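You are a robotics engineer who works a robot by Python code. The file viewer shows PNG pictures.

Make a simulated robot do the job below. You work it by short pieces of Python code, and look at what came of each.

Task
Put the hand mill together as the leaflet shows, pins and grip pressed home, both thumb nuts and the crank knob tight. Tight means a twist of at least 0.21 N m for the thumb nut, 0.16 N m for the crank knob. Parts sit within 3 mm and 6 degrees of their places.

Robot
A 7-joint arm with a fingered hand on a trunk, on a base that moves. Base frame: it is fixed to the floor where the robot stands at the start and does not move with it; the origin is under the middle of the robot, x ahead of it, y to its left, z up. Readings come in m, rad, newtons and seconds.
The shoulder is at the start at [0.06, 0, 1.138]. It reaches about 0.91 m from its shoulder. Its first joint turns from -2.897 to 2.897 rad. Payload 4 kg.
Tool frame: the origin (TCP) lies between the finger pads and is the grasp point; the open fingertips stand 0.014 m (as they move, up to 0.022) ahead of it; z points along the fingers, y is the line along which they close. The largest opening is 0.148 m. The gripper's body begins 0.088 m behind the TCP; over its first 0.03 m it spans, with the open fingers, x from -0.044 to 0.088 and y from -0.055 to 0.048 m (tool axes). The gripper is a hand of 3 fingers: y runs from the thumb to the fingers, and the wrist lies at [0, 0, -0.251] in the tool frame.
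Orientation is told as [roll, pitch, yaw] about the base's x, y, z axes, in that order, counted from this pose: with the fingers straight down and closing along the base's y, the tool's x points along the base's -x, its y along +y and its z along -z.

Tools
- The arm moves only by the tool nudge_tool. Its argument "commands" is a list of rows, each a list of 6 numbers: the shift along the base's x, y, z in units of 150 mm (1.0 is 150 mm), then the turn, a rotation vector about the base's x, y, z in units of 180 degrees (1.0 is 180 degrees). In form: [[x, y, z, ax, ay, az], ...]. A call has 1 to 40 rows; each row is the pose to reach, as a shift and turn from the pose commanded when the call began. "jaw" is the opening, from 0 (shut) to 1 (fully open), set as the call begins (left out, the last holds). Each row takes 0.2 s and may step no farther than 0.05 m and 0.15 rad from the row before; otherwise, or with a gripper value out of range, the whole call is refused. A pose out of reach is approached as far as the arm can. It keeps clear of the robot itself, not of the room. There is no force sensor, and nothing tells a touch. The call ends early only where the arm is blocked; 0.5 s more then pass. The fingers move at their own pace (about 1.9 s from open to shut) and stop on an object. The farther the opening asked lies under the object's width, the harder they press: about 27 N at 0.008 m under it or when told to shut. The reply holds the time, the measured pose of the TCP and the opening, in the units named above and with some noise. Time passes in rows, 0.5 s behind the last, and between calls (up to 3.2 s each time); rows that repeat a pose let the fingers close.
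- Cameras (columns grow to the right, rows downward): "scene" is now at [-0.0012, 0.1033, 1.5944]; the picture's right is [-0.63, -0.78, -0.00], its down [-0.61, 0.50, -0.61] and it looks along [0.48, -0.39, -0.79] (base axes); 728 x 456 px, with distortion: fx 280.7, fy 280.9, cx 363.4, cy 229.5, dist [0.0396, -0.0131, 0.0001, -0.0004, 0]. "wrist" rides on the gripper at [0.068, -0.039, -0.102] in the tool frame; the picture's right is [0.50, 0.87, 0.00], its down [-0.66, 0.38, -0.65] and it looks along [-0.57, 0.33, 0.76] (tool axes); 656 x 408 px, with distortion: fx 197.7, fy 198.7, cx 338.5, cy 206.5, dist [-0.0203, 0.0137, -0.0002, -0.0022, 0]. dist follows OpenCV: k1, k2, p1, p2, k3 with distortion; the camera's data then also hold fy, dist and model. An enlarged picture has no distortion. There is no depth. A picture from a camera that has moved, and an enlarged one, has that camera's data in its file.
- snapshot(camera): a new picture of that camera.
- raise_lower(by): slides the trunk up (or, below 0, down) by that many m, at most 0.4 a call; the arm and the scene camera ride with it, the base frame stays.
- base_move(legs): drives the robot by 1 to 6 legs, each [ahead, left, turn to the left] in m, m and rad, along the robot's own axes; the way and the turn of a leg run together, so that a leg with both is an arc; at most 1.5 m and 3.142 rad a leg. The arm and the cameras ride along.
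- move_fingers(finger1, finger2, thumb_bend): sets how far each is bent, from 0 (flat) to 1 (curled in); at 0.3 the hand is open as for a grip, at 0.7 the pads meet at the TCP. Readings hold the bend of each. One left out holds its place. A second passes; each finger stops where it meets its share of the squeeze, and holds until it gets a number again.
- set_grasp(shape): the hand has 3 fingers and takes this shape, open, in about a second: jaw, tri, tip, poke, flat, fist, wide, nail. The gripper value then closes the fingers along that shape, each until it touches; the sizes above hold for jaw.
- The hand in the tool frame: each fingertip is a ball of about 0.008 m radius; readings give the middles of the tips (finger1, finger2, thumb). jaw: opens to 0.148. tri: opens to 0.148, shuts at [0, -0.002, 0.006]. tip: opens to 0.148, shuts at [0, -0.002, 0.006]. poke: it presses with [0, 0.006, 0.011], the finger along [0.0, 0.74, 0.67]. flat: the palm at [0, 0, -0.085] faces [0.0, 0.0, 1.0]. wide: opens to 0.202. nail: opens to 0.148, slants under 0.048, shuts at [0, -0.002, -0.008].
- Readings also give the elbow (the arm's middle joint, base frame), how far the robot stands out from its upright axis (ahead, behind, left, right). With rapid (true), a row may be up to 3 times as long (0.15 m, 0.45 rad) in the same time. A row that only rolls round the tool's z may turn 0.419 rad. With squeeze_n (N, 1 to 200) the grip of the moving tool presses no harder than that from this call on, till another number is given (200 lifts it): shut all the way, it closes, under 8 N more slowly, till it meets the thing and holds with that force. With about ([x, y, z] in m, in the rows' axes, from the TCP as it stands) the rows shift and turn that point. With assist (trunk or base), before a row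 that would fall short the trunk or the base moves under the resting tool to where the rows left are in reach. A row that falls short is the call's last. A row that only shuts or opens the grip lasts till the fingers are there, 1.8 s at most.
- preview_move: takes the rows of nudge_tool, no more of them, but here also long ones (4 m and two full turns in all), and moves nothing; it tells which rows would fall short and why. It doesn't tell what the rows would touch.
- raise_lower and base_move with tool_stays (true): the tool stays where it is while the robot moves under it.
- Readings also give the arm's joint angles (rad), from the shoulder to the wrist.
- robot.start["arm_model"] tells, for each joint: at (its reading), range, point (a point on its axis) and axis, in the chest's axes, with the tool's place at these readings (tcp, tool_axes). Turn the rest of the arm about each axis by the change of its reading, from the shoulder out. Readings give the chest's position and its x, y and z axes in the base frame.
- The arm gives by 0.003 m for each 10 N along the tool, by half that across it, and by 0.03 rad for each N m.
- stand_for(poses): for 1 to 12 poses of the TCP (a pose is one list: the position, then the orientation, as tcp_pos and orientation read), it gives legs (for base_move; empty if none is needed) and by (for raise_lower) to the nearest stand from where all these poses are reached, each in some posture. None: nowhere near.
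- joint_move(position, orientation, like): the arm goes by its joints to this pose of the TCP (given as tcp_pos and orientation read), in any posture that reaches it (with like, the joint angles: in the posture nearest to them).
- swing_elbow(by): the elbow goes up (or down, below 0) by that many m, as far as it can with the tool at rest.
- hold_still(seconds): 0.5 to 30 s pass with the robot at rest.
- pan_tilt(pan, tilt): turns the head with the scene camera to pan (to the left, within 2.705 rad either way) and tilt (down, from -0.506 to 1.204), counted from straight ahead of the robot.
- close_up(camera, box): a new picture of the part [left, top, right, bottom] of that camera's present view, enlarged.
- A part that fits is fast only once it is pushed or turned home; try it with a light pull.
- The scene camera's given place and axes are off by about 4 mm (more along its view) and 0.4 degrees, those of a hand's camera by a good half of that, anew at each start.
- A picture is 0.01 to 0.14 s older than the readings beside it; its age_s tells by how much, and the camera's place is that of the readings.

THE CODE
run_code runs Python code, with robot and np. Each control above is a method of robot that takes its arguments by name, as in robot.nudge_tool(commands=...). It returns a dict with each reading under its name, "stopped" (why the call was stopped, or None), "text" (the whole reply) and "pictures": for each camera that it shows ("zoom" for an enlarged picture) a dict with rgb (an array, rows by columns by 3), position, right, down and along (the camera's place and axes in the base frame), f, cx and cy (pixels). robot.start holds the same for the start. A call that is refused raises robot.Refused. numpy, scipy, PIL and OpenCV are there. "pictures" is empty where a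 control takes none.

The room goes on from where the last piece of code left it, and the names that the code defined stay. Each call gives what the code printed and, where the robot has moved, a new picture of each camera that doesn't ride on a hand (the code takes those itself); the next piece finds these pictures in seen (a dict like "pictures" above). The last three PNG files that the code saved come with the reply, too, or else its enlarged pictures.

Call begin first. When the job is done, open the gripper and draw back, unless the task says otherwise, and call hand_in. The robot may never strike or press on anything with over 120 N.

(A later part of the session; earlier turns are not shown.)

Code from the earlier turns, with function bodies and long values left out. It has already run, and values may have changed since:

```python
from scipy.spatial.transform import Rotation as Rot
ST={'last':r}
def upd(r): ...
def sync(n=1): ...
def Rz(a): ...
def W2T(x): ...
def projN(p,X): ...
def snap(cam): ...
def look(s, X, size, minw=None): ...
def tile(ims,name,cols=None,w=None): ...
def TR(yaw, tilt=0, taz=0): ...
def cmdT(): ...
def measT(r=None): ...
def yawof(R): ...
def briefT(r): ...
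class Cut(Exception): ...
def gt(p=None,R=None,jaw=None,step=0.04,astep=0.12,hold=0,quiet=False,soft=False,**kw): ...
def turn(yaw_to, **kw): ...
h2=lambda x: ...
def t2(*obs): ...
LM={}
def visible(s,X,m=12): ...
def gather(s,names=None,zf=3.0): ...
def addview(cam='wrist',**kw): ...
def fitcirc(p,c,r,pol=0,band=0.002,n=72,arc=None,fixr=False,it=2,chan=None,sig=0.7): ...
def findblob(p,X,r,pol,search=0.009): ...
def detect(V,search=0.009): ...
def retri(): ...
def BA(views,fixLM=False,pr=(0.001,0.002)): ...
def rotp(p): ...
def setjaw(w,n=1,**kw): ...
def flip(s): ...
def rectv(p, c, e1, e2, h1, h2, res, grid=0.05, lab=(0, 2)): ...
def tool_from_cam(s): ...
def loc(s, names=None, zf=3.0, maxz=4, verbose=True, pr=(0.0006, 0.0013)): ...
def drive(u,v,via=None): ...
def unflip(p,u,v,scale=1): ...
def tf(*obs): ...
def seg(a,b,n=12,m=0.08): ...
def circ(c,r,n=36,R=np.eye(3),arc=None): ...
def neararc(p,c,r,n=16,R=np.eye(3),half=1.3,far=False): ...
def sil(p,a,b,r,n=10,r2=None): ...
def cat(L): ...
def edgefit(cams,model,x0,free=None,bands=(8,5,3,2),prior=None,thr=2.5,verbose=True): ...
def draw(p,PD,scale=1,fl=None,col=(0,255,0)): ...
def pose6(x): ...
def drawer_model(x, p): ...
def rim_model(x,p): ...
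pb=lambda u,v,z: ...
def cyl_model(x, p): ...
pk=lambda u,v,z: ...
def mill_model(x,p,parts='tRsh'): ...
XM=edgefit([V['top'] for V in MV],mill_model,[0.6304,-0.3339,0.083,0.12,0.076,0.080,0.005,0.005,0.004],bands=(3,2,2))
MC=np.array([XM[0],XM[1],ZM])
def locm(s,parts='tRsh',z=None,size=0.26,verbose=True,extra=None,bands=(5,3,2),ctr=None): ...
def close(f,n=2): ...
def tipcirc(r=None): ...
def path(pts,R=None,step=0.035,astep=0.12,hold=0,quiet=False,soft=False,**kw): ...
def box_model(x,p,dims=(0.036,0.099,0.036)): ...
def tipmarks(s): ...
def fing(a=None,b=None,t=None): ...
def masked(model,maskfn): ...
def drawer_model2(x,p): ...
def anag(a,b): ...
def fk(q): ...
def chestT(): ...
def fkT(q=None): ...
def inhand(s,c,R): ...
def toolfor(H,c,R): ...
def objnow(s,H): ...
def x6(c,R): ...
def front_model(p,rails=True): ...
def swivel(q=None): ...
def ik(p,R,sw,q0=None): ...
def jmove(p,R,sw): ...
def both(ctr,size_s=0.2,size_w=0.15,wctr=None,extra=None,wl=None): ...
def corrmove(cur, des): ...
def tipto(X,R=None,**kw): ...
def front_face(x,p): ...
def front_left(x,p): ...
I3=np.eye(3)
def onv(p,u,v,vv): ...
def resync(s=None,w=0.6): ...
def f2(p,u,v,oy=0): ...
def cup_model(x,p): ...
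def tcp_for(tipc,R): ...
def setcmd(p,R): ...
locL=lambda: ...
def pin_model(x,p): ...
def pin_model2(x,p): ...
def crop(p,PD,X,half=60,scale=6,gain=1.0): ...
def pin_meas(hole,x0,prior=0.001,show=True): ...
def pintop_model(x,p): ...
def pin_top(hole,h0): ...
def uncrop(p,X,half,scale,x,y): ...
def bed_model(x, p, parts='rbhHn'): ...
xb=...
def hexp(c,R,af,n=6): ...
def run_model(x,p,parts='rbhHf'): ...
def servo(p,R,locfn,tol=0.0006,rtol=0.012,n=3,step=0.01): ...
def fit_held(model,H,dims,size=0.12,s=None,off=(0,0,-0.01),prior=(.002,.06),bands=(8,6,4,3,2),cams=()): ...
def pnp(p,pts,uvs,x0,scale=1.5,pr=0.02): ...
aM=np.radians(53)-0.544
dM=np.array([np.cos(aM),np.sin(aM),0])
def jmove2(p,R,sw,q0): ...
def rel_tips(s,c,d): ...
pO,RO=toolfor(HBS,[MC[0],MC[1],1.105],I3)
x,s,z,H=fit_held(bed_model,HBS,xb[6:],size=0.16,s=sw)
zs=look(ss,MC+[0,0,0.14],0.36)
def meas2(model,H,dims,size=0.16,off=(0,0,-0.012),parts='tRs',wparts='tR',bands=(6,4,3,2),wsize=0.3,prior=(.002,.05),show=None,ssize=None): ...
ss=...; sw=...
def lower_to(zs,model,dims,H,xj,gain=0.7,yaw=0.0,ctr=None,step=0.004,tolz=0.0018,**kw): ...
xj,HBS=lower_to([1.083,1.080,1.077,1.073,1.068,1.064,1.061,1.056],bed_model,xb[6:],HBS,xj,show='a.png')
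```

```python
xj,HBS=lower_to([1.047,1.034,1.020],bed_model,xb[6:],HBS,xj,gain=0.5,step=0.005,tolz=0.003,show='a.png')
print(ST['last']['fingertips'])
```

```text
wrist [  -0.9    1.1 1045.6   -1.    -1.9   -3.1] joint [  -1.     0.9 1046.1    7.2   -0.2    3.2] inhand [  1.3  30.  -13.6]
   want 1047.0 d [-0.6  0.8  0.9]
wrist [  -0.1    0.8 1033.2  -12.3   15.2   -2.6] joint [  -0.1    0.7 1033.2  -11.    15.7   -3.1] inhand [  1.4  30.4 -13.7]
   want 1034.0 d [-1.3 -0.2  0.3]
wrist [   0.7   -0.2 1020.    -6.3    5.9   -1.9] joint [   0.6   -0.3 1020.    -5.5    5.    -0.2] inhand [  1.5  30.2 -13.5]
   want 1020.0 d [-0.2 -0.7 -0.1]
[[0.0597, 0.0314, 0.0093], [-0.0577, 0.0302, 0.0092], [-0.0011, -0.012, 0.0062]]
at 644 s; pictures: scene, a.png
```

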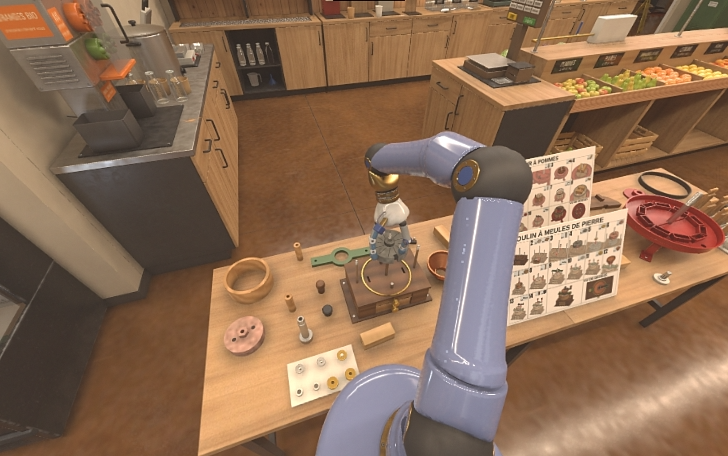

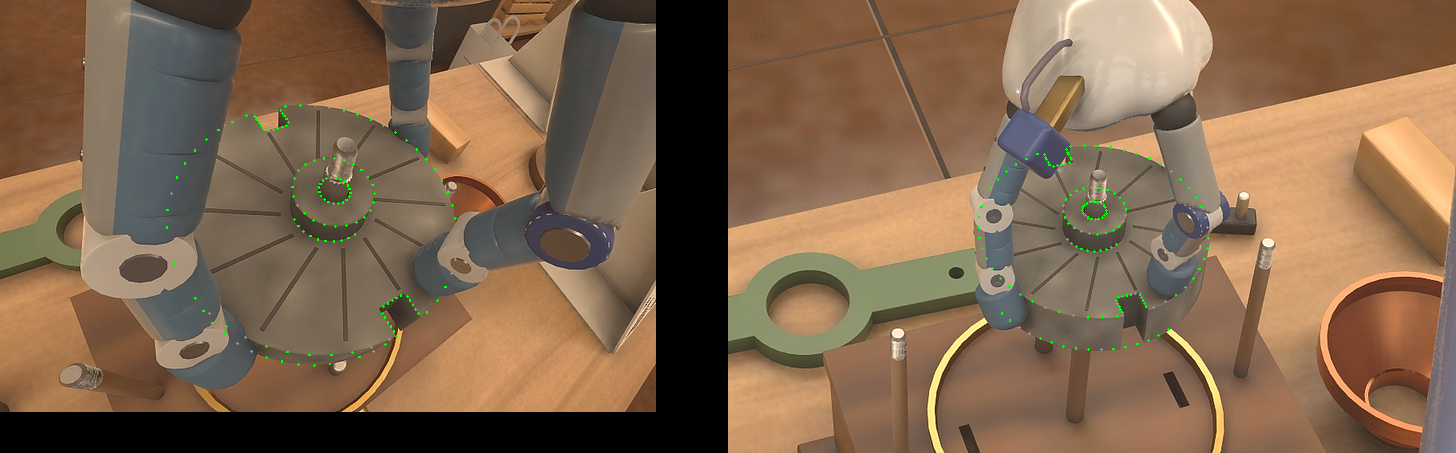

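```python
def measw(model,x0,size=0.16,off=(0,0,-0.012),parts='tRs',wparts='tR',bands=(10,6,4,3,2),wsize=0.3,prior=(.002,.03),show=None,ssize=None,free=range(6)):
    sw=locm(snap('wrist'),parts=wparts,size=wsize,verbose=False)
    ss=locm(snap('scene'),parts=parts,size=0.28,bands=(6,3,2),verbose=False)
    c=np.array(x0[:3]); zw=look(sw,c+np.array(off),size); zs=look(ss,c+np.array(off),ssize or size)
    pr=[prior[0]]*3+[prior[1]]*3+[1]*(len(x0)-6)
    xj=edgefit([z for z in (zw,zs) if z is not None],model,x0,free=free,bands=bands,prior=pr,verbose=False)
    Hn=inhand(sw,*pose6(xj)); o=np.r_[MC[0],MC[1],0,0,0,0]
    print('joint',((xj[:6]-o)*1000).round(1),'inhand',(Hn[0]*1000).round(1))
    if show: tile([draw(z,model(xj,z)) for z in (zw,zs) if z is not None],show)
    return xj,Hn,sw,ss
def pinch_rel(sw,xj,hh):
    pt,Rt=tool_from_cam(sw); T=np.array(ST['last']['fingertips']); m=pt+Rt@(T[0]+T[1])/2-(xj[:3]-[0,0,hh])
    print('   pinch along,side,up',np.round([m@dM*1000,m@np.array([-dM[1],dM[0],0])*1000,m[2]*1000],1),'lean',round(float(np.arcsin(Rt[:,2]@dM)),3))
fing(t=0.45); fing(t=0.05); upd(robot.hold_still(seconds=0.8)); print(ST['last']['fingertips'])
xj,HBS,sw,ss=measw(bed_model,xj); pinch_rel(sw,xj,0.0361)
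PIV=np.array([0,0.032,0.0085])
def roll_pinch(dth,xj,zt,gain=0.6,yaw=0.0):
    pc,Rc=cmdT(); X=pc+Rc@PIV; Rn=Rc@Rot.from_rotvec([-dth,0,0]).as_matrix()
    Rn=Rz((yaw-xj[5])*gain)@Rn
    X=X+gain*(np.array([MC[0],MC[1],zt])-xj[:3])
    n=int(np.ceil(abs(dth)/0.03)); rv=Rot.from_matrix(Rn@Rc.T).as_rotvec(); X0=pc+Rc@PIV; pts=[]
    for k in range(1,n+1):
        Rk=Rot.from_rotvec(rv*k/n).as_matrix()@Rc; pts.append((X0+(X-X0)*k/n-Rk@PIV,Rk))
    return path(pts,hold=1,quiet=True)
Rc=cmdT()[1]; print((Rc@Rot.from_rotvec([-0.1,0,0]).as_matrix())[:,2]@dM, Rc[:,2]@dM)
```

```text
bend [0.38, 0.39, 0.44] [[59.7, 31.4, 9.3], [-57.7, 30.2, 9.2], [0.0, -53.3, 6.9]]
bend [0.38, 0.39, 0.34] [[59.7, 31.4, 9.3], [-57.7, 30.2, 9.2], [0.1, -91.6, -2.5]]
[[0.0597, 0.0314, 0.0093], [-0.0577, 0.0302, 0.0092], [-0.0005, -0.0943, -0.0023]]
joint [   0.7   -0.2 1019.7  -10.2   17.6    0.7] inhand [  1.5  30.4 -13.4]
   pinch along,side,up [-7.5 -0.5 14.8] lean -0.359
-0.25512357544096154 -0.35037364539213284
at 647 s; pictures: scene, 1279_zoom.png, 1280_zoom.png, 1281_zoom.png
```

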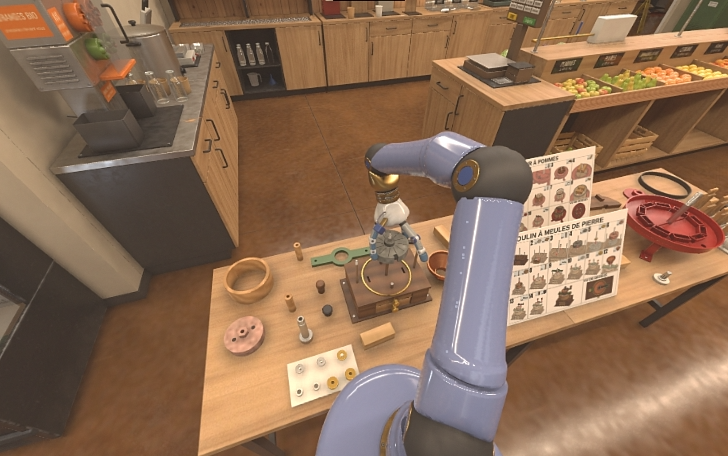

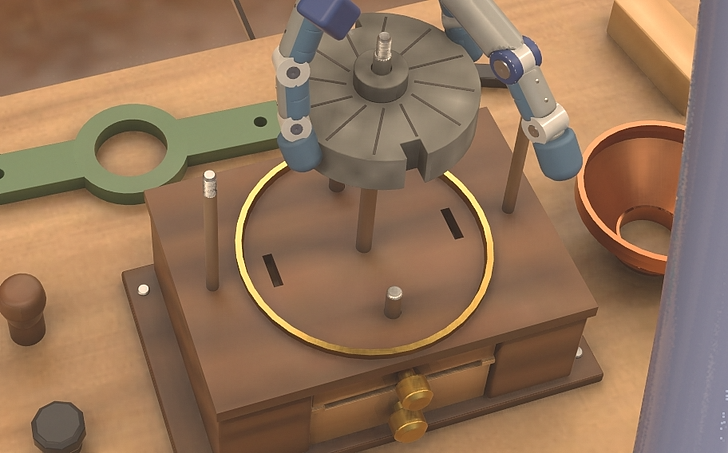

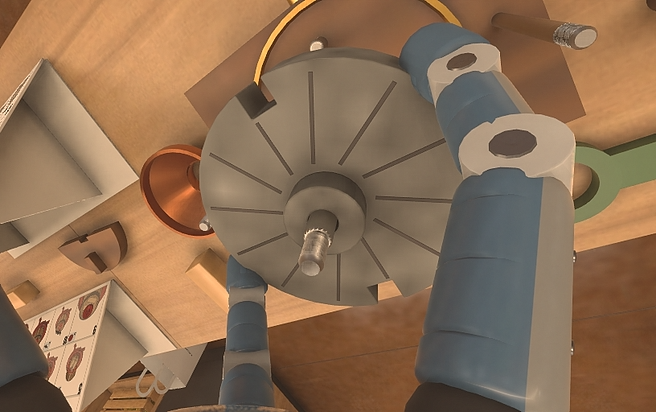

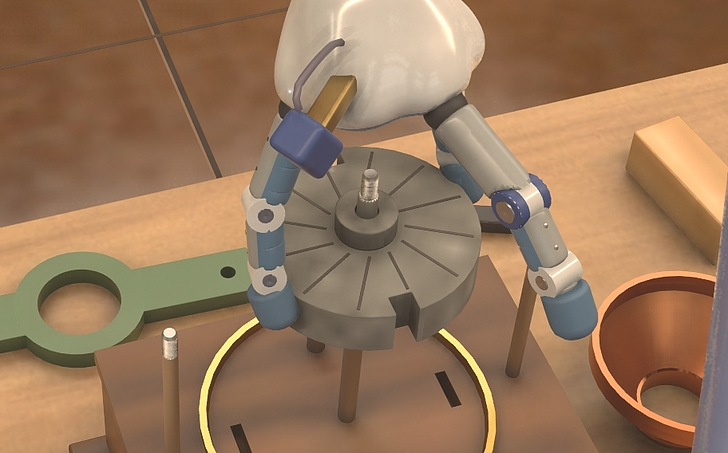

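```python
for k in range(3):
    roll_pinch(0.10,xj,1.020)
    xj,HBS,sw,ss=measw(bed_model,xj,show='a.png'); pinch_rel(sw,xj,0.0361)
print(ST['last']['fingertips'])
```

```text
joint [   0.3    0.1 1020.3  -14.8   38.2    0.6] inhand [  1.6  32.7 -13.7]
   pinch along,side,up [-7.7 -0.7 14.4] lean -0.257
joint [  -0.1   -0.7 1019.3   -2.4   18.5    0.4] inhand [  1.3  34.7 -12.7]
   pinch along,side,up [-7.1 -0.5 15.1] lean -0.157
joint [  -1.    -0.  1020.3    3.5   -0.9   -3.4] inhand [  1.   36.5 -12. ]
   pinch along,side,up [-6.7 -0.2 15.3] lean -0.055
[[0.0593, 0.0317, 0.009], [-0.0577, 0.0302, 0.0092], [-0.0005, -0.0943, -0.0023]]
at 651 s; pictures: scene, a.png
```

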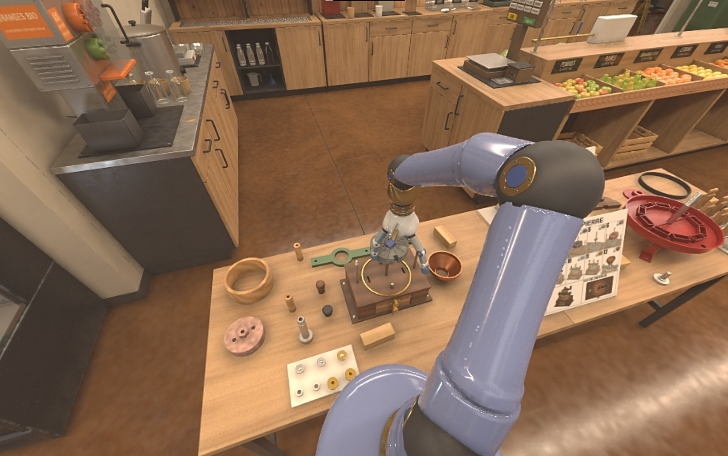

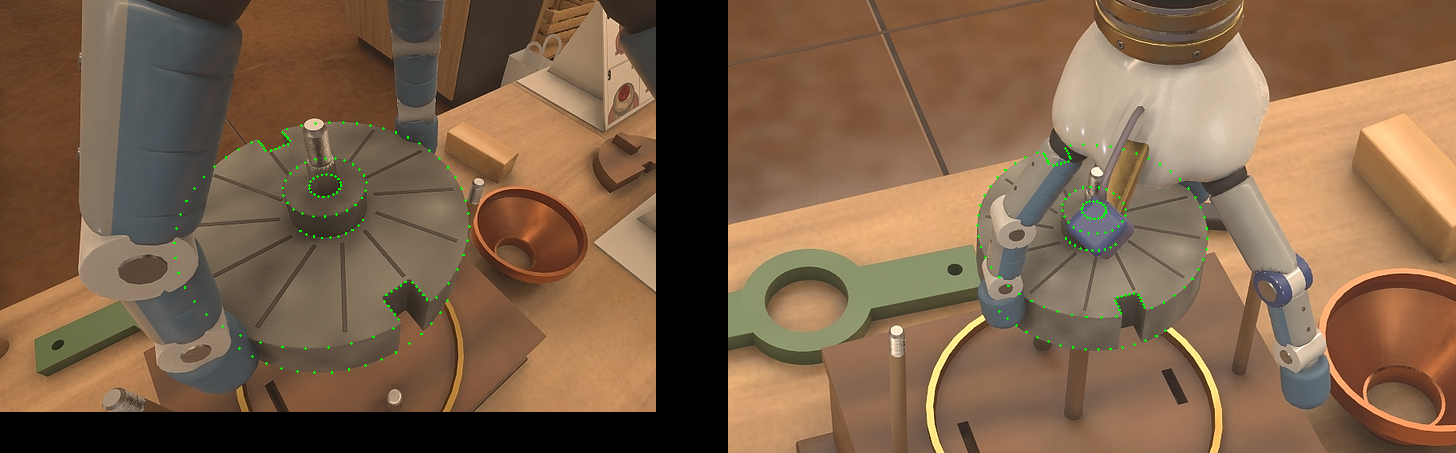

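```python
for k in range(3):
    roll_pinch(0.125,xj,1.020)
    xj,HBS,sw,ss=measw(bed_model,xj,show='a.png'); pinch_rel(sw,xj,0.0361)
print(ST['last']['fingertips'],ST['last']['joint angles'])
```

```text
joint [   0.4   -0.2 1017.3  -11.9   31.4    2.4] inhand [ 0.9 39.2 -9.9]
   pinch along,side,up [-8.1 -0.6 16.4] lean 0.07
joint [   0.2    0.4 1017.9  -14.9   33.8    4.1] inhand [ 1.1 40.8 -7.9]
   pinch along,side,up [-8.5 -0.7 16. ] lean 0.194
joint [  -0.4   -0.2 1018.7   -8.    21.7    5.4] inhand [ 1.4 42.3 -5.9]
   pinch along,side,up [-8.9 -0.7 16.6] lean 0.317
[[0.0587, 0.0273, 0.0097], [-0.0574, 0.0281, 0.0099], [-0.0005, -0.0943, -0.0023]] [1.223, 0.494, 0.979, 2.119, -0.4, 0.517, -0.412]
at 655 s; pictures: scene, a.png
```

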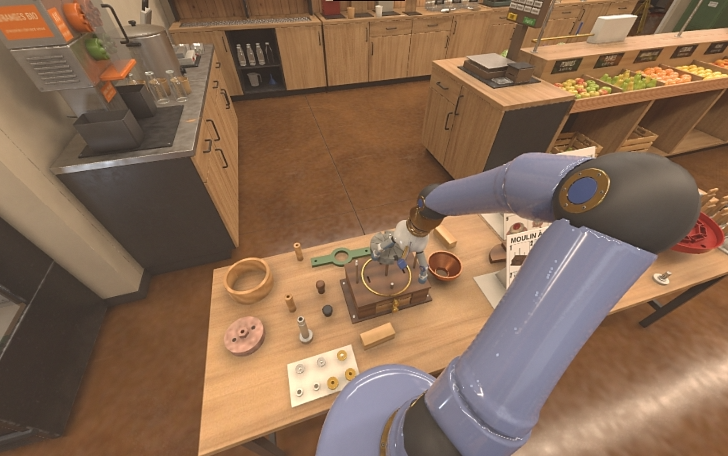

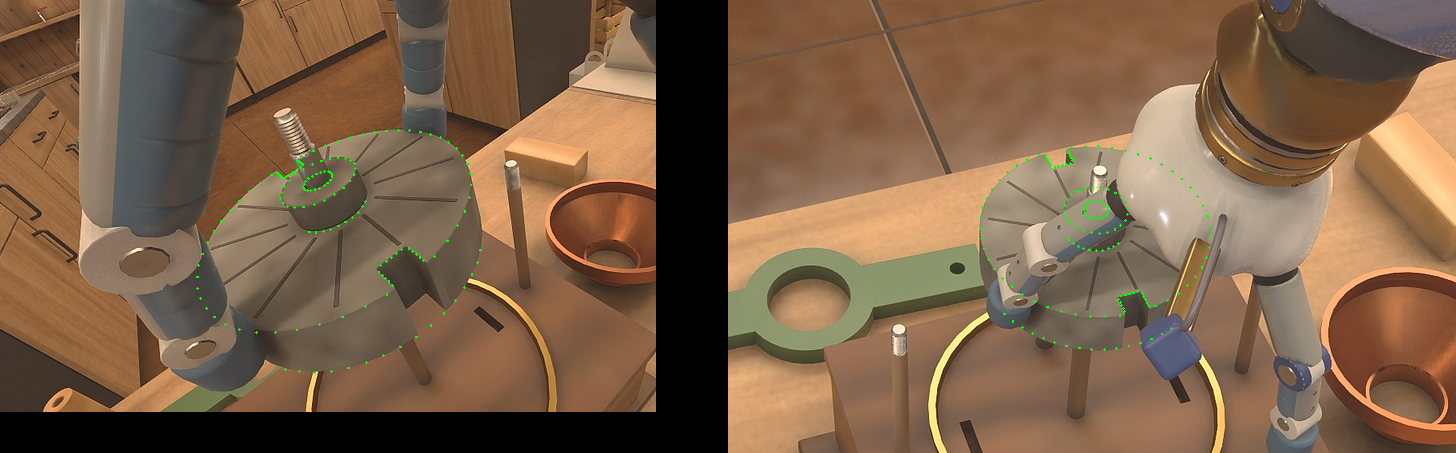

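```python
def lower_w(zs,model,xj,gain=0.6,yaw=0.0,step=0.006,tolz=0.003,hh=0.0361,**kw):
    for zt in zs:
        pc,Rc=cmdT(); c=xj[:3]; des=c+gain*(MC-c); des[2]=zt
        dR=Rz((yaw-xj[5])*gain); gt(des+dR@(pc-c),dR@Rc,step=step,hold=1,quiet=True)
        x0=xj.copy(); x0[:3]=des
        xj,H,sw,ss=measw(model,x0,**kw); pinch_rel(sw,xj,hh)
        print('   want',round(zt*1000,1),'d',((measT()[0]-cmdT()[0])*1000).round(1),'elbow',W2T(ST['last']['elbow']).round(2))
        if abs(xj[2]-zt)>tolz: print('STOP'); break
    return xj
xj=lower_w([1.000,0.975,0.95,0.93,0.917],bed_model,xj,show='a.png')
```

```text
joint [  0.4   0.1 999.6 -15.2  42.9   1.7] inhand [ 1.5 42.5 -5.4]
   pinch along,side,up [-9.2 -0.9 17. ] lean 0.319
   want 1000.0 d [ 0.1 -0.8 -0.2] elbow [ 0.28 -0.39  1.43]
joint [  0.3   0.7 974.7 -16.4  38.3  -3.5] inhand [ 1.2 41.9 -5.1]
   pinch along,side,up [-9.5 -0.6 17.4] lean 0.319
   want 975.0 d [1.6 1.2 0.5] elbow [ 0.29 -0.4   1.42]
joint [  0.3  -0.  948.  -16.8  34.1  -3.4] inhand [ 0.9 42.7 -4.5]
   pinch along,side,up [-9.7 -0.7 18.4] lean 0.32
   want 950.0 d [-0.3  0.2 -1.3] elbow [ 0.31 -0.4   1.41]
joint [  0.3   0.1 931.2 -16.5  39.5  -0.1] inhand [ 1.4 43.2 -4.2]
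   pinch along,side,up [-9.3 -0.8 18.7] lean 0.322
   want 930.0 d [-0.4 -0.1 -0.9] elbow [ 0.32 -0.41  1.41]
joint [  0.3   0.2 917.3 -19.5  43.1  -3.2] inhand [ 1.2 43.2 -4.1]
   pinch along,side,up [-9.3 -0.6 18.9] lean 0.32
   want 917.0 d [-0.6 -0.3  0.8] elbow [ 0.33 -0.41  1.4 ]
at 661 s; pictures: scene, a.png
```

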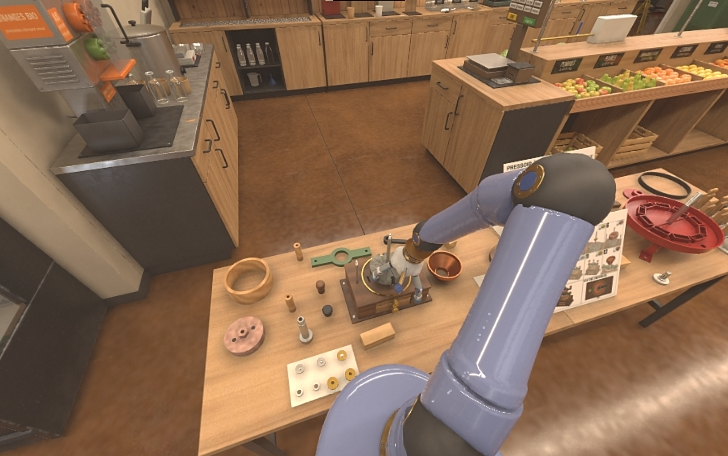

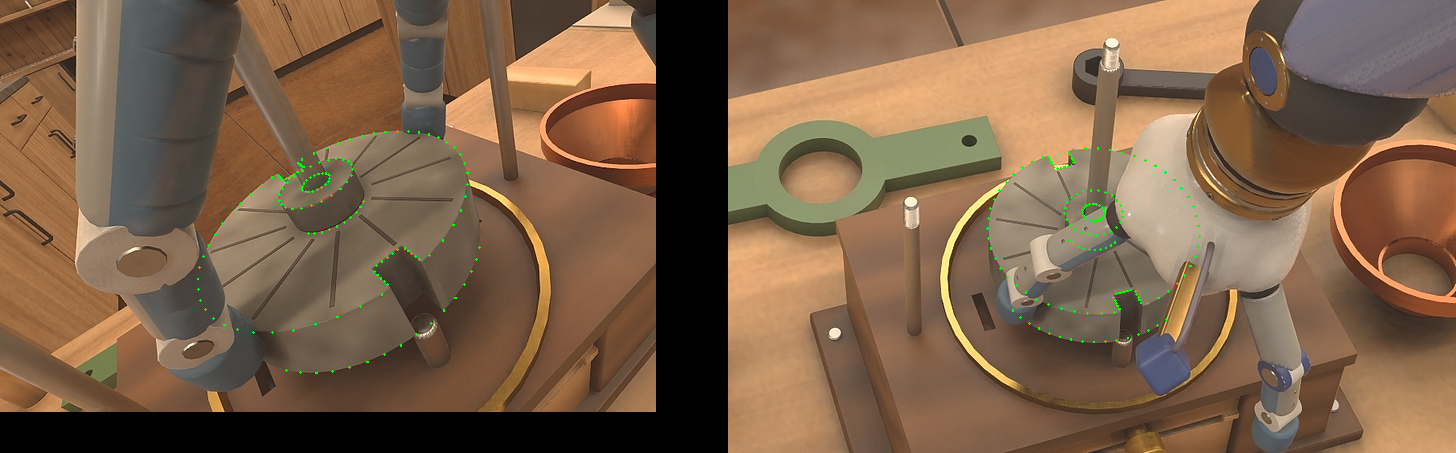

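```python
xj=lower_w([0.912,0.907,0.900,0.894,0.8900],bed_model,xj,show='a.png',step=0.004,tolz=0.002)
```

```text
joint [  0.3   0.2 911.5 -18.9  42.4   5.3] inhand [ 1.5 43.  -3.9]
   pinch along,side,up [-9.9 -1.2 18.9] lean 0.319
   want 912.0 d [0.8 0.6 0.4] elbow [ 0.33 -0.41  1.4 ]
joint [  0.3   0.4 906.4 -16.6  40.6  -1.3] inhand [ 1.3 43.3 -3.8]
   pinch along,side,up [-10.2  -1.   18.9] lean 0.32
   want 907.0 d [-1.2 -0.9 -0.5] elbow [ 0.34 -0.4   1.39]
joint [ -0.9  -0.1 900.   -3.5   1.6  -2.5] inhand [ 1.  43.4 -4.1]
   pinch along,side,up [-9.4 -0.8 18.7] lean 0.32
   want 900.0 d [-2.6 -0.2 -0.8] elbow [ 0.34 -0.4   1.39]
joint [  0.4   0.2 893.8 -18.3  36.8  -0.4] inhand [ 1.1 43.3 -3.5]
   pinch along,side,up [-10.3  -0.8  19.2] lean 0.32
   want 894.0 d [-0.6  0.6 -1.2] elbow [ 0.35 -0.4   1.39]
joint [ -0.9  -0.3 891.7   1.4   1.5  -1.4] inhand [ 1.  42.8 -4.3]
   pinch along,side,up [-8.8 -0.7 18.8] lean 0.32
   want 890.0 d [-1.  -0.1  1.5] elbow [ 0.35 -0.4   1.39]
at 665 s; pictures: scene, a.png
```

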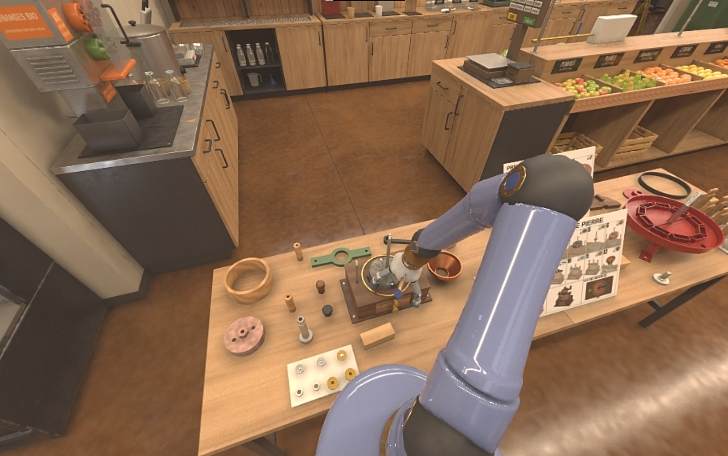

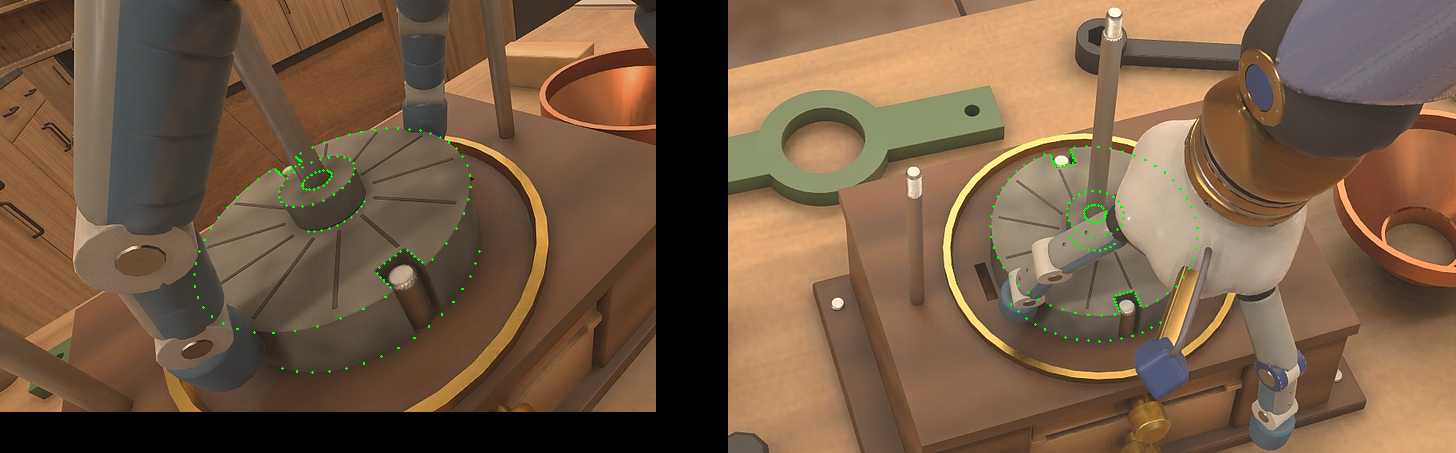

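```python
p,R=cmdT(); gt(p-[0,0,0.0006],R,hold=1)
fing(0.31,0.31)
p,R=cmdT(); gt(p+[0,0,0.05],R,step=0.015,hold=1)
x0=np.r_[MC[0],MC[1],0.8905,0,0,0,xb[6:]]
xj,_,sw,ss=measw(bed_model,x0,show='a.png',bands=(5,3,2))
p,R=cmdT(); gt(p+[0,0,0.06]-0.07*dM,R,step=0.03)
```

```text
t=665.1 pT=[ 594.1175 -350.0169 875.  ] d=[-0.9733 -0.0913 1.8678] dR=[ 4.5347 -1.3608 -2.7294] yaw=-67.9 w=0.1212 q=[0.88, 0.71, 0.545, 2.154, -0.613, 0.173, -0.276]
bend [0.29, 0.31, 0.21] [[73.1, 38.5, 6.9], [-70.4, 37.0, 7.1], [0.2, -106.7, -9.2]]
t=667.7 pT=[ 594.9488 -347.4873 922.6  ] d=[-0.1419 2.4383 -0.5322] dR=[ 1.1699 1.585 -2.7178] yaw=-67.9 w=0.1502 q=[1.023, 0.627, 0.73, 2.161, -0.576, 0.309, -0.29]
joint [ -0.7  -0.3 891.4   0.6   1.4  -2.6] inhand [-1.1 27.4 41.7]
t=669.1 pT=[ 528.7424 -374.4998 983.2  ] d=[-1.3685 1.4568 0.0678] dR=[ 1.1699 1.585 -2.7178] yaw=-67.9 w=0.1502 q=[1.51, 0.471, 1.093, 2.297, -0.4, 0.436, -0.546]
at 669 s; pictures: scene, a.png
```

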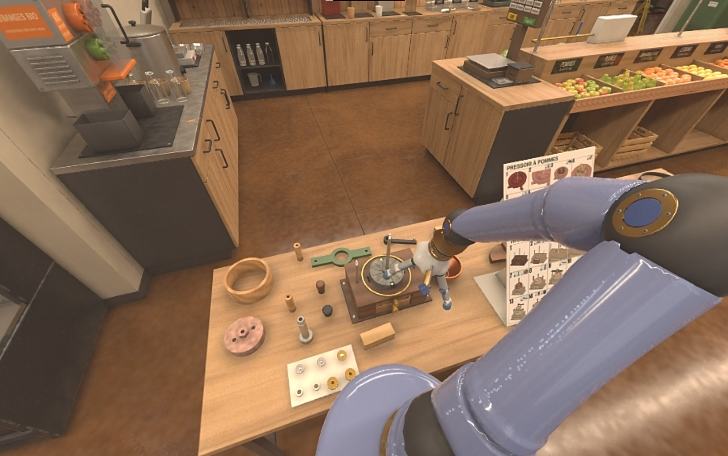

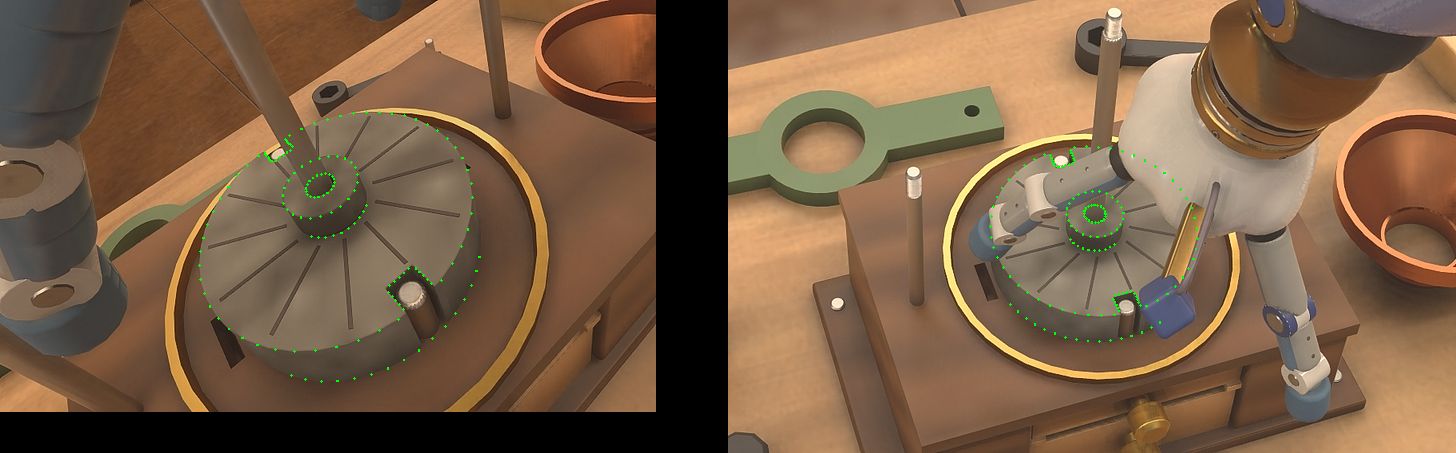

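```python
ZHUB=0.8912
p,R=cmdT(); gt(p+[-0.02,0.03,0.11],TR(aM-np.pi/2),step=0.03)
upd(robot.set_grasp(shape='jaw')); print(ST['last']['fingertips'])
r=upd(robot.base_move(legs=[[-0.08,0.03,0.0]],tool_stays=True)); sync(); print(r['stopped'],W2T(r['chest position']),briefT(r))
RW=TR(np.radians(-30))
W3=np.array([0.458,-0.1388,0.775])
path([([0.46,-0.16,1.05],RW),(W3+[0,0,0.07],RW)],step=0.04,jaw=0.3)
upd(robot.pan_tilt(pan=-0.15,tilt=0.95))
s=locL(); z=look(s,W3,0.06)
ss=loc(snap('scene'),verbose=False); zs=look(ss,W3,0.08)
tile([draw(z,np.zeros((0,3))),zs],'a.png')
```

```text
t=670.3 pT=[ 510.2614 -345.7982 1092.  ] d=[ 0.1505 0.1584 -1.1322] dR=[ 1.3012 -0.554  3.6713] yaw=-68.0 w=0.1502 q=[1.503, 0.213, 1.29, 2.065, -0.239, 1.028, -0.478]
[[0.071, 0.0408, 0.0062], [-0.0708, 0.0411, 0.0058], [0.0002, -0.082, 0.006]]
None [ 0.0376 -0.2018  1.1525] t=673.5 pT=[ 511.6178 -349.7781 1090.3  ] d=[0. 0. 0.] dR=[0. 0. 0.] yaw=-68.3 w=0.1477 q=[1.148, 0.511, 1.075, 1.751, -0.482, 1.175, -0.314]
t=676.4 pT=[ 457.5323 -135.9927 844.9  ] d=[-0.4677 2.8073 -0.1  ] dR=[ 0.6425 3.0963 -5.4997] yaw=-30.3 w=0.0436 q=[0.428, 0.82, 0.705, 2.176, -1.089, 0.562, 0.072]
at 677 s; pictures: scene, a.png
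```

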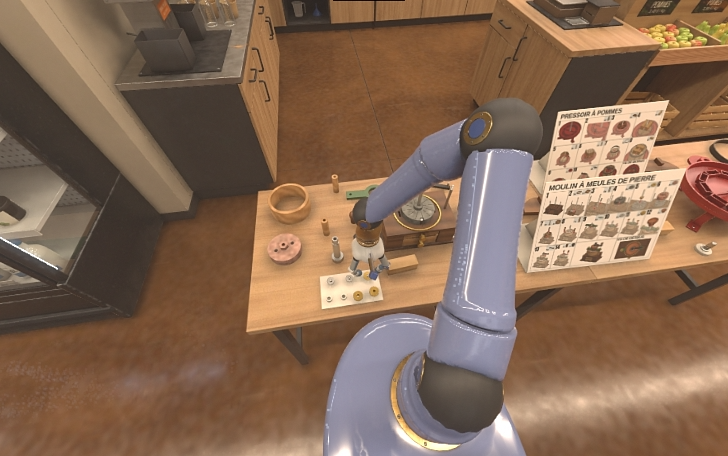

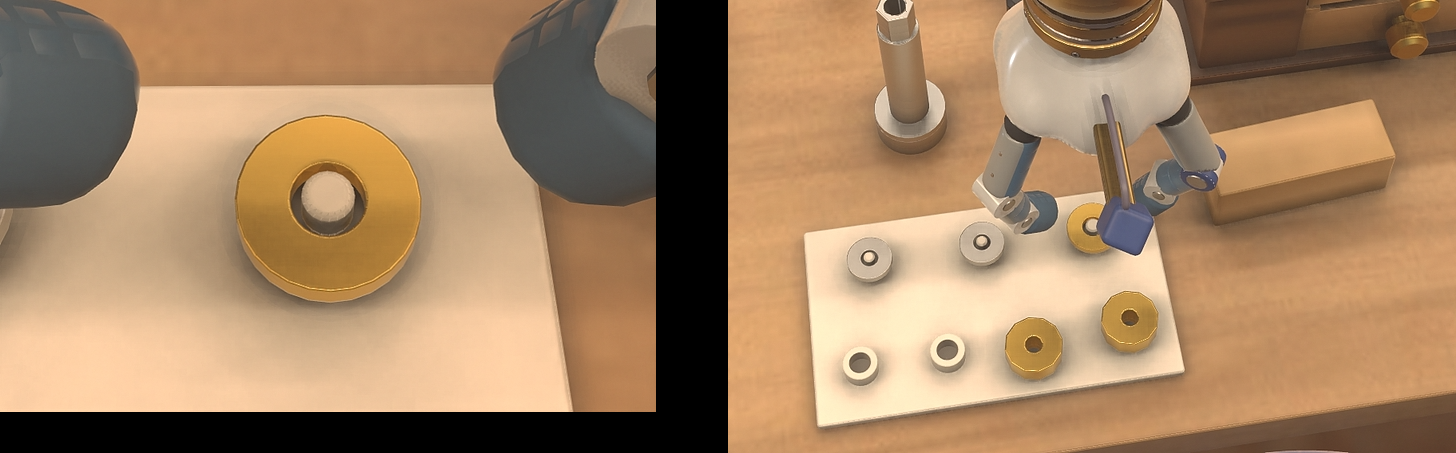

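```python
def wash_model(x,p,parts='rhb'):
    c,R=pose6(x);Rr,rh,th=x[6:9];L=[]
    if 'r' in parts: L.append(circ(c,Rr,40,R))
    if 'h' in parts: L.append(circ(c,rh,24,R))
    if 'b' in parts: L.append(neararc(p,c-R[:,2]*th,Rr,12,R,0.7))
    return cat(L)
z1=z
gt(W3+[-0.035,0.0,0.035],RW,hold=1,jaw=0.36)
s2=locL(); z2=look(s2,W3,0.06)
x0=np.r_[0.458,-0.1388,0.777,0,0,0,0.014,0.0057,0.004]
xw3=edgefit([z1,z2],wash_model,x0,free=[0,1,2,6,7,8],bands=(14,10,6,4,3,2))
tile([draw(z1,wash_model(xw3,z1)),draw(z2,wash_model(xw3,z2))],'a.png')
```

```text
t=678.3 pT=[ 423.6467 -136.5066 812.1  ] d=[0.6467 2.2934 2.1  ] dR=[ 0.1379 2.2318 -3.5002] yaw=-30.2 w=0.0528 q=[0.304, 0.829, 0.548, 2.274, -1.292, 0.408, 0.309]
fit [ 457.88 -138.8   777.08    0.      0.      0.     13.74    5.79    4.26] inl [0.88, 0.86]
at 678 s; pictures: scene, a.png
```

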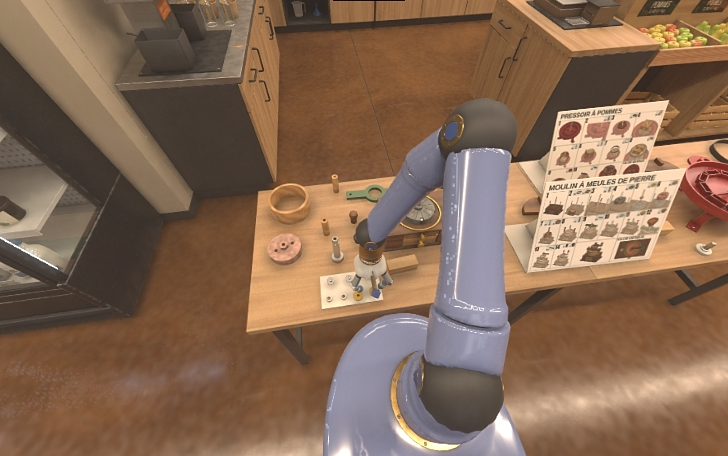

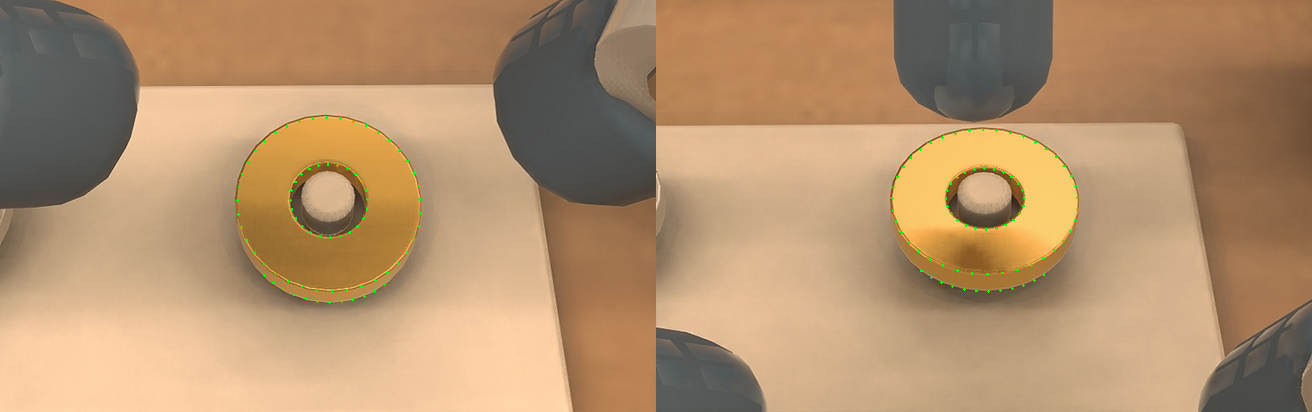

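```python
pW=np.array([xw3[0],xw3[1],0.7753+0.006])
gt(pW+[0,0,0.02],RW,hold=1,jaw=0.042/0.148)
gt(pW+[0,0,0.006],RW,step=0.007,hold=1)
s=servo(pW+[0,0,0.006],RW,locL,n=3)
gt(pW,RW,step=0.003,hold=1)
s=locL(); pt,Rt=tool_from_cam(s); print('err',(pt-pW)*1000, tipcirc())
```

```text
t=679.2 pT=[ 456.8617 -136.9148 804.1  ] d=[-1.0154 1.8821 2.8  ] dR=[ 0.6425 3.0963 -5.4997] yaw=-30.3 w=0.0413 q=[0.332, 0.902, 0.578, 2.149, -1.206, 0.476, 0.171]
t=679.9 pT=[ 456.1724 -135.9688 787.4  ] d=[-1.7046 2.8281 0.1  ] dR=[ 0.6425 3.0963 -5.4997] yaw=-30.3 w=0.0417 q=[0.307, 0.939, 0.55, 2.135, -1.264, 0.457, 0.225]
 servo err [-1.69  2.93  0.75] [-0.   1.6 -3.5]
 servo err [1.14 0.21 0.53] [ 0.9  1.6 -3. ]
 servo err [-0.18 -0.97 -0.6 ] [ 0.6  2.  -3.6]
t=681.8 pT=[ 458.5007 -138.6275 782.6  ] d=[0.6237 0.1693 1.3  ] dR=[ 0.1379 2.2318 -3.5002] yaw=-30.2 w=0.0417 q=[0.302, 0.955, 0.531, 2.122, -1.279, 0.445, 0.229]
err [ 0.1538 -0.4721 -0.1643] (array([-0.0005,  0.0006]), np.float64(0.02885114354836947))
at 682 s; pictures: scene, 1474_zoom.png, 1475_zoom.png, 1476_zoom.png
```

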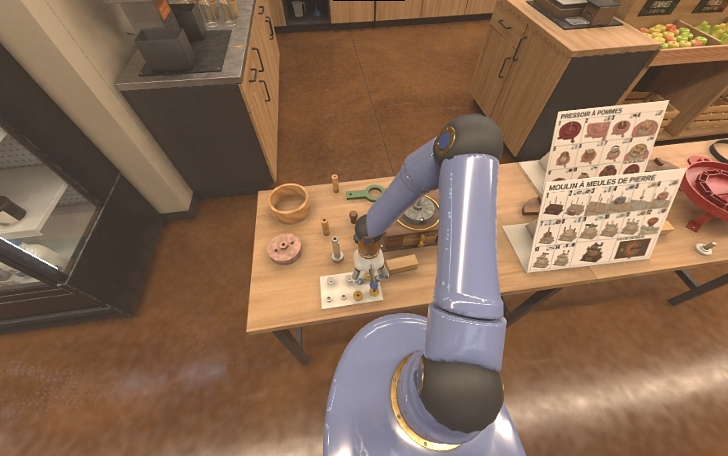

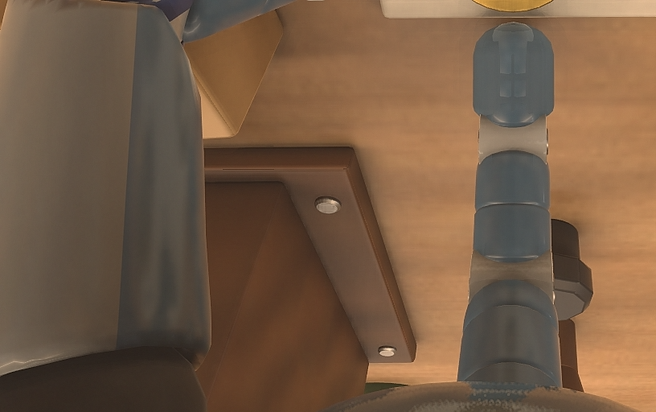

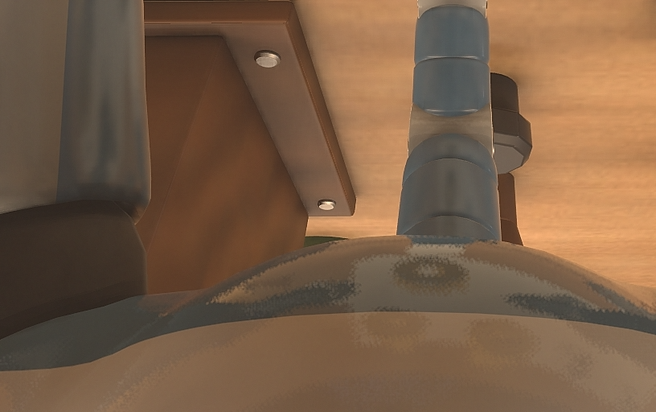

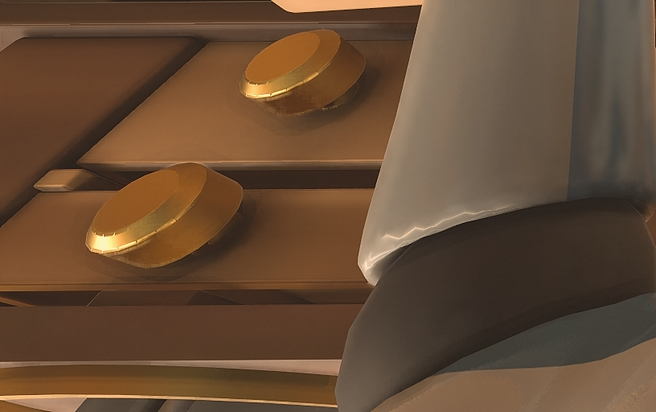

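```python
close(6,n=3)
s=locL(); z=look(s,xw3[:3],0.06)
x=edgefit([z],wash_model,xw3,free=range(5),bands=(14,10,6,4,3,2),prior=[.002]*3+[.05]*3+[1]*3)
HW=inhand(s,*pose6(x)); print(HW[0]*1000); im1=draw(z,wash_model(x,z))
p,R=cmdT(); gt(p+[0,0,0.012],R,step=0.003,hold=1)
x,s,z,HW=fit_held(wash_model,HW,xw3[6:],size=0.06,s=locL(),off=(0,0,0),bands=(14,10,6,4,3,2)); print(HW[0]*1000)
tile([im1,draw(z,wash_model(x,z))],'a.png')
```

```text
closed w 0.0227 [[ 16.2   9.4   6.7]
 [-17.2  10.3   6.9]
 [  0.3 -20.    6.8]]
fit [ 457.89 -139.52  777.54    8.94  -13.93    0.     13.74    5.79    4.26] inl [0.82]
[ 0.0312 -0.4564  3.2865]
t=684.6 pT=[ 456.9209 -138.563  794.9  ] d=[-0.9561 0.2339 1.6  ] dR=[ 0.1401 2.2317 -5.5002] yaw=-30.3 w=0.0224 q=[0.319, 0.925, 0.555, 2.14, -1.248, 0.459, 0.204]
fit [ 456.9  -139.35  788.35   -4.75  -46.99   -0.26   13.74    5.79    4.26] inl [0.7]
[-0.0475 -0.3102  4.0057]
at 685 s; pictures: scene, a.png
```

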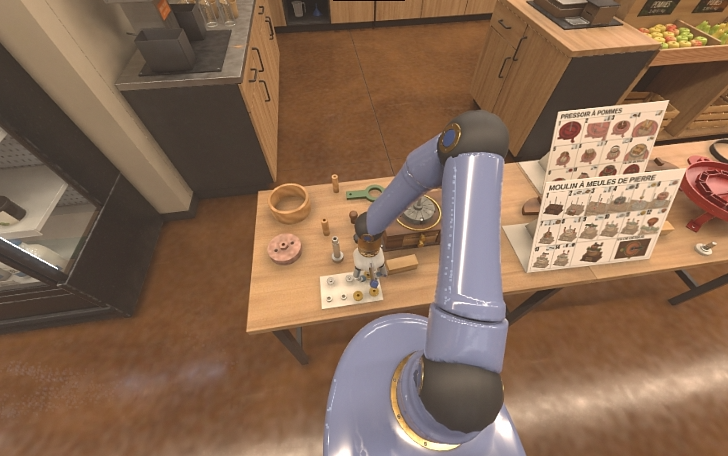

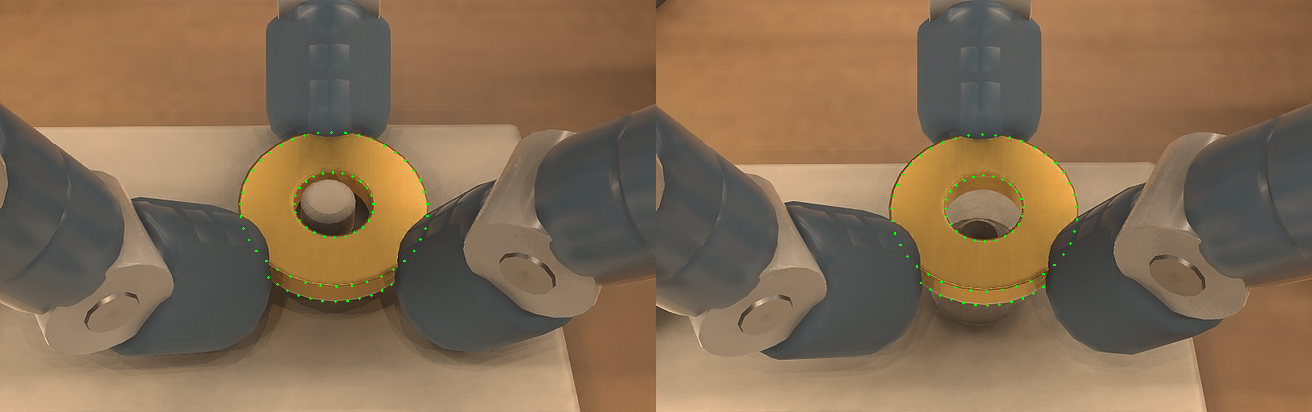

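```python
LM.pop('w3',None)
RWm=TR(np.radians(-45))
path([(cmdT()[0]+[0,0,0.1],RW),([0.48,-0.2,1.075],RW),([MC[0],MC[1],1.075],RWm)],step=0.035,hold=1)
upd(robot.pan_tilt(pan=-0.3,tilt=0.8))
xj,HW,sw,ss=meas2(wash_model,HW,xw3[6:],size=0.06,off=(0,0,-0.005),wparts='tRs',bands=(10,6,4,3,2),show='a.png',ssize=0.1)
```

```text
t=688.3 pT=[ 632.9079 -334.0371 1075.1  ] d=[ 2.4355 -0.2138 0.1  ] dR=[-0.0016 1.4142 2.2987] yaw=-44.9 w=0.0238 q=[0.747, 0.836, 0.946, 1.244, -0.663, 1.377, -0.637]
wrist [   2.2   -0.6 1071.2   -1.8  -18.4 -255.8] joint [   1.7   -0.6 1071.9    6.2   -5.1 -251.9] inhand [-0.3 -0.2  3.4]
at 689 s; pictures: scene, a.png
```

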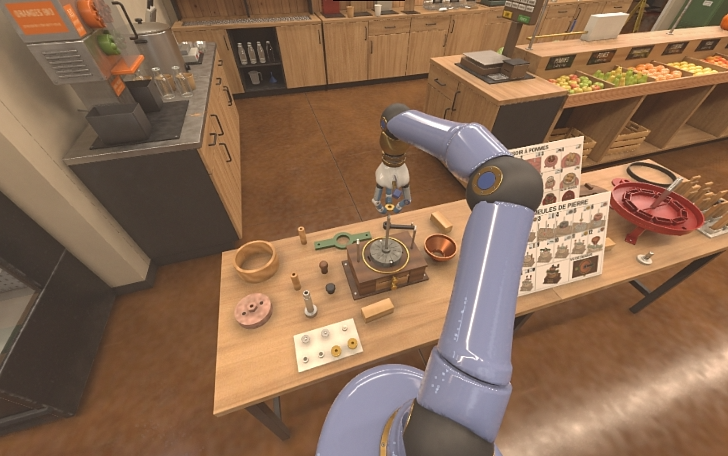

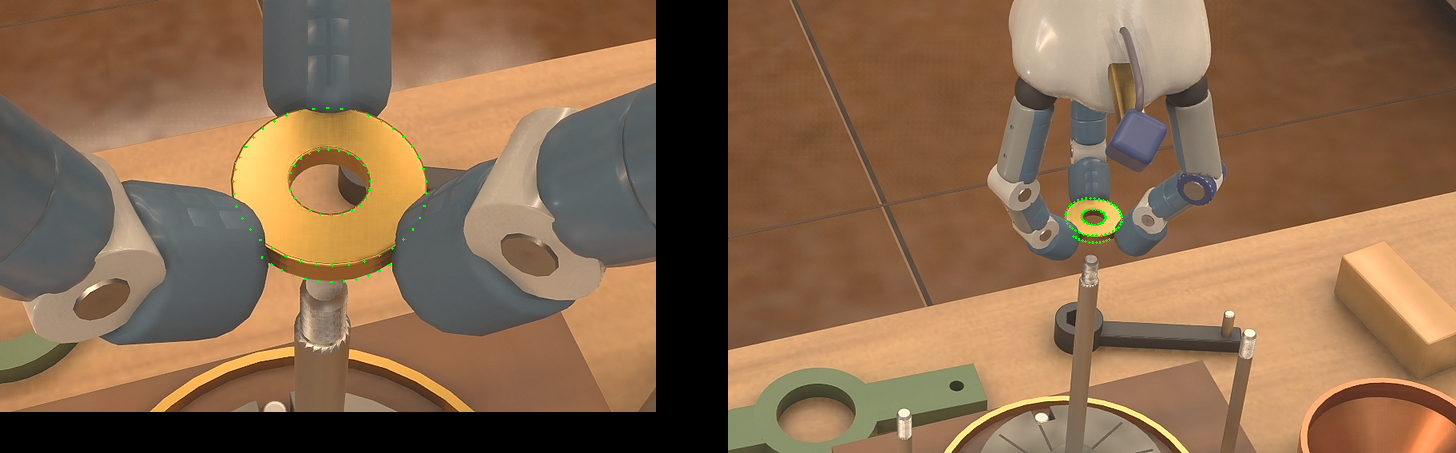

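```python
def lower_p(zs,model,dims,H,xj,gain=0.7,ctr=None,step=0.004,tolz=0.002,tolh=0.0015,**kw):
    ctr=MC if ctr is None else ctr
    for zt in zs:
        c=xj[:3]; des=c+gain*(np.array([ctr[0],ctr[1],0])-c); des[2]=zt
        pc,Rc=cmdT(); r=gt(pc+des-c,Rc,step=step,hold=1,quiet=True)
        H0=H; xj,H,sw,ss=meas2(model,H,dims,**kw)
        print('   want',round(zt*1000,1),'d',((measT()[0]-cmdT()[0])*1000).round(1),'off',((xj[:2]-np.array(ctr[:2]))*1000).round(1))
        if xj[2]-zt>tolz or np.linalg.norm(H[0]-H0[0])>tolh: print('STOP'); break
    return xj,H
KW=dict(size=0.06,off=(0,0,-0.005),wparts='tRs',bands=(10,6,4,3,2),show='a.png',ssize=0.1)
xj,HW=lower_p([1.058,1.053,1.050,1.046,1.040,1.036],wash_model,xw3[6:],HW,xj,**KW)
```

```text
wrist [   0.2   -1.  1057.    -8.4  -12.7 -256.8] joint [   0.1   -1.  1057.1   -6.7  -10.6 -256.6] inhand [-0.1 -0.1  3.2]
   want 1058.0 d [ 2.2 -0.5 -0. ] off [ 0.1 -1. ]
wrist [  -0.9   -0.9 1053.1   -9.3  -14.8 -255.5] joint [  -1.2   -0.9 1053.5   -7.8   -6.  -254. ] inhand [-0.1 -0.1  3.2]
   want 1053.0 d [ 0.4 -3.2  0.2] off [-1.2 -0.9]
wrist [   0.5   -0.  1050.8  -12.1  -15.  -256.2] joint [   0.4   -0.  1051.   -10.2  -11.2 -256.3] inhand [-0.1 -0.   3.2]
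   want 1050.0 d [ 2.3 -0.6  0.6] off [ 0.4 -0. ]
wrist [  -0.1    0.8 1044.5  -19.2  -15.4 -256.3] joint [  -0.3    0.8 1044.7  -14.4  -11.9 -256.2] inhand [-0.   0.2  3.3]
   want 1046.0 d [ 0.4  0.  -0.1] off [-0.3  0.8]
wrist [   0.1    0.9 1041.2  -23.9  -15.7 -256.3] joint [   0.     0.9 1041.3  -17.3  -15.6 -256. ] inhand [-0.   0.2  3.2]
   want 1040.0 d [ 1.5 -1.1  1.1] off [0.  0.9]
wrist [   0.1    0.2 1035.7  -22.1  -15.7 -256.9] joint [   0.1    0.1 1035.7  -16.   -17.5 -256.6] inhand [-0.   0.2  3.2]
   want 1036.0 d [ 1.6  0.8 -0.8] off [0.1 0.1]
at 694 s; pictures: scene, a.png
```

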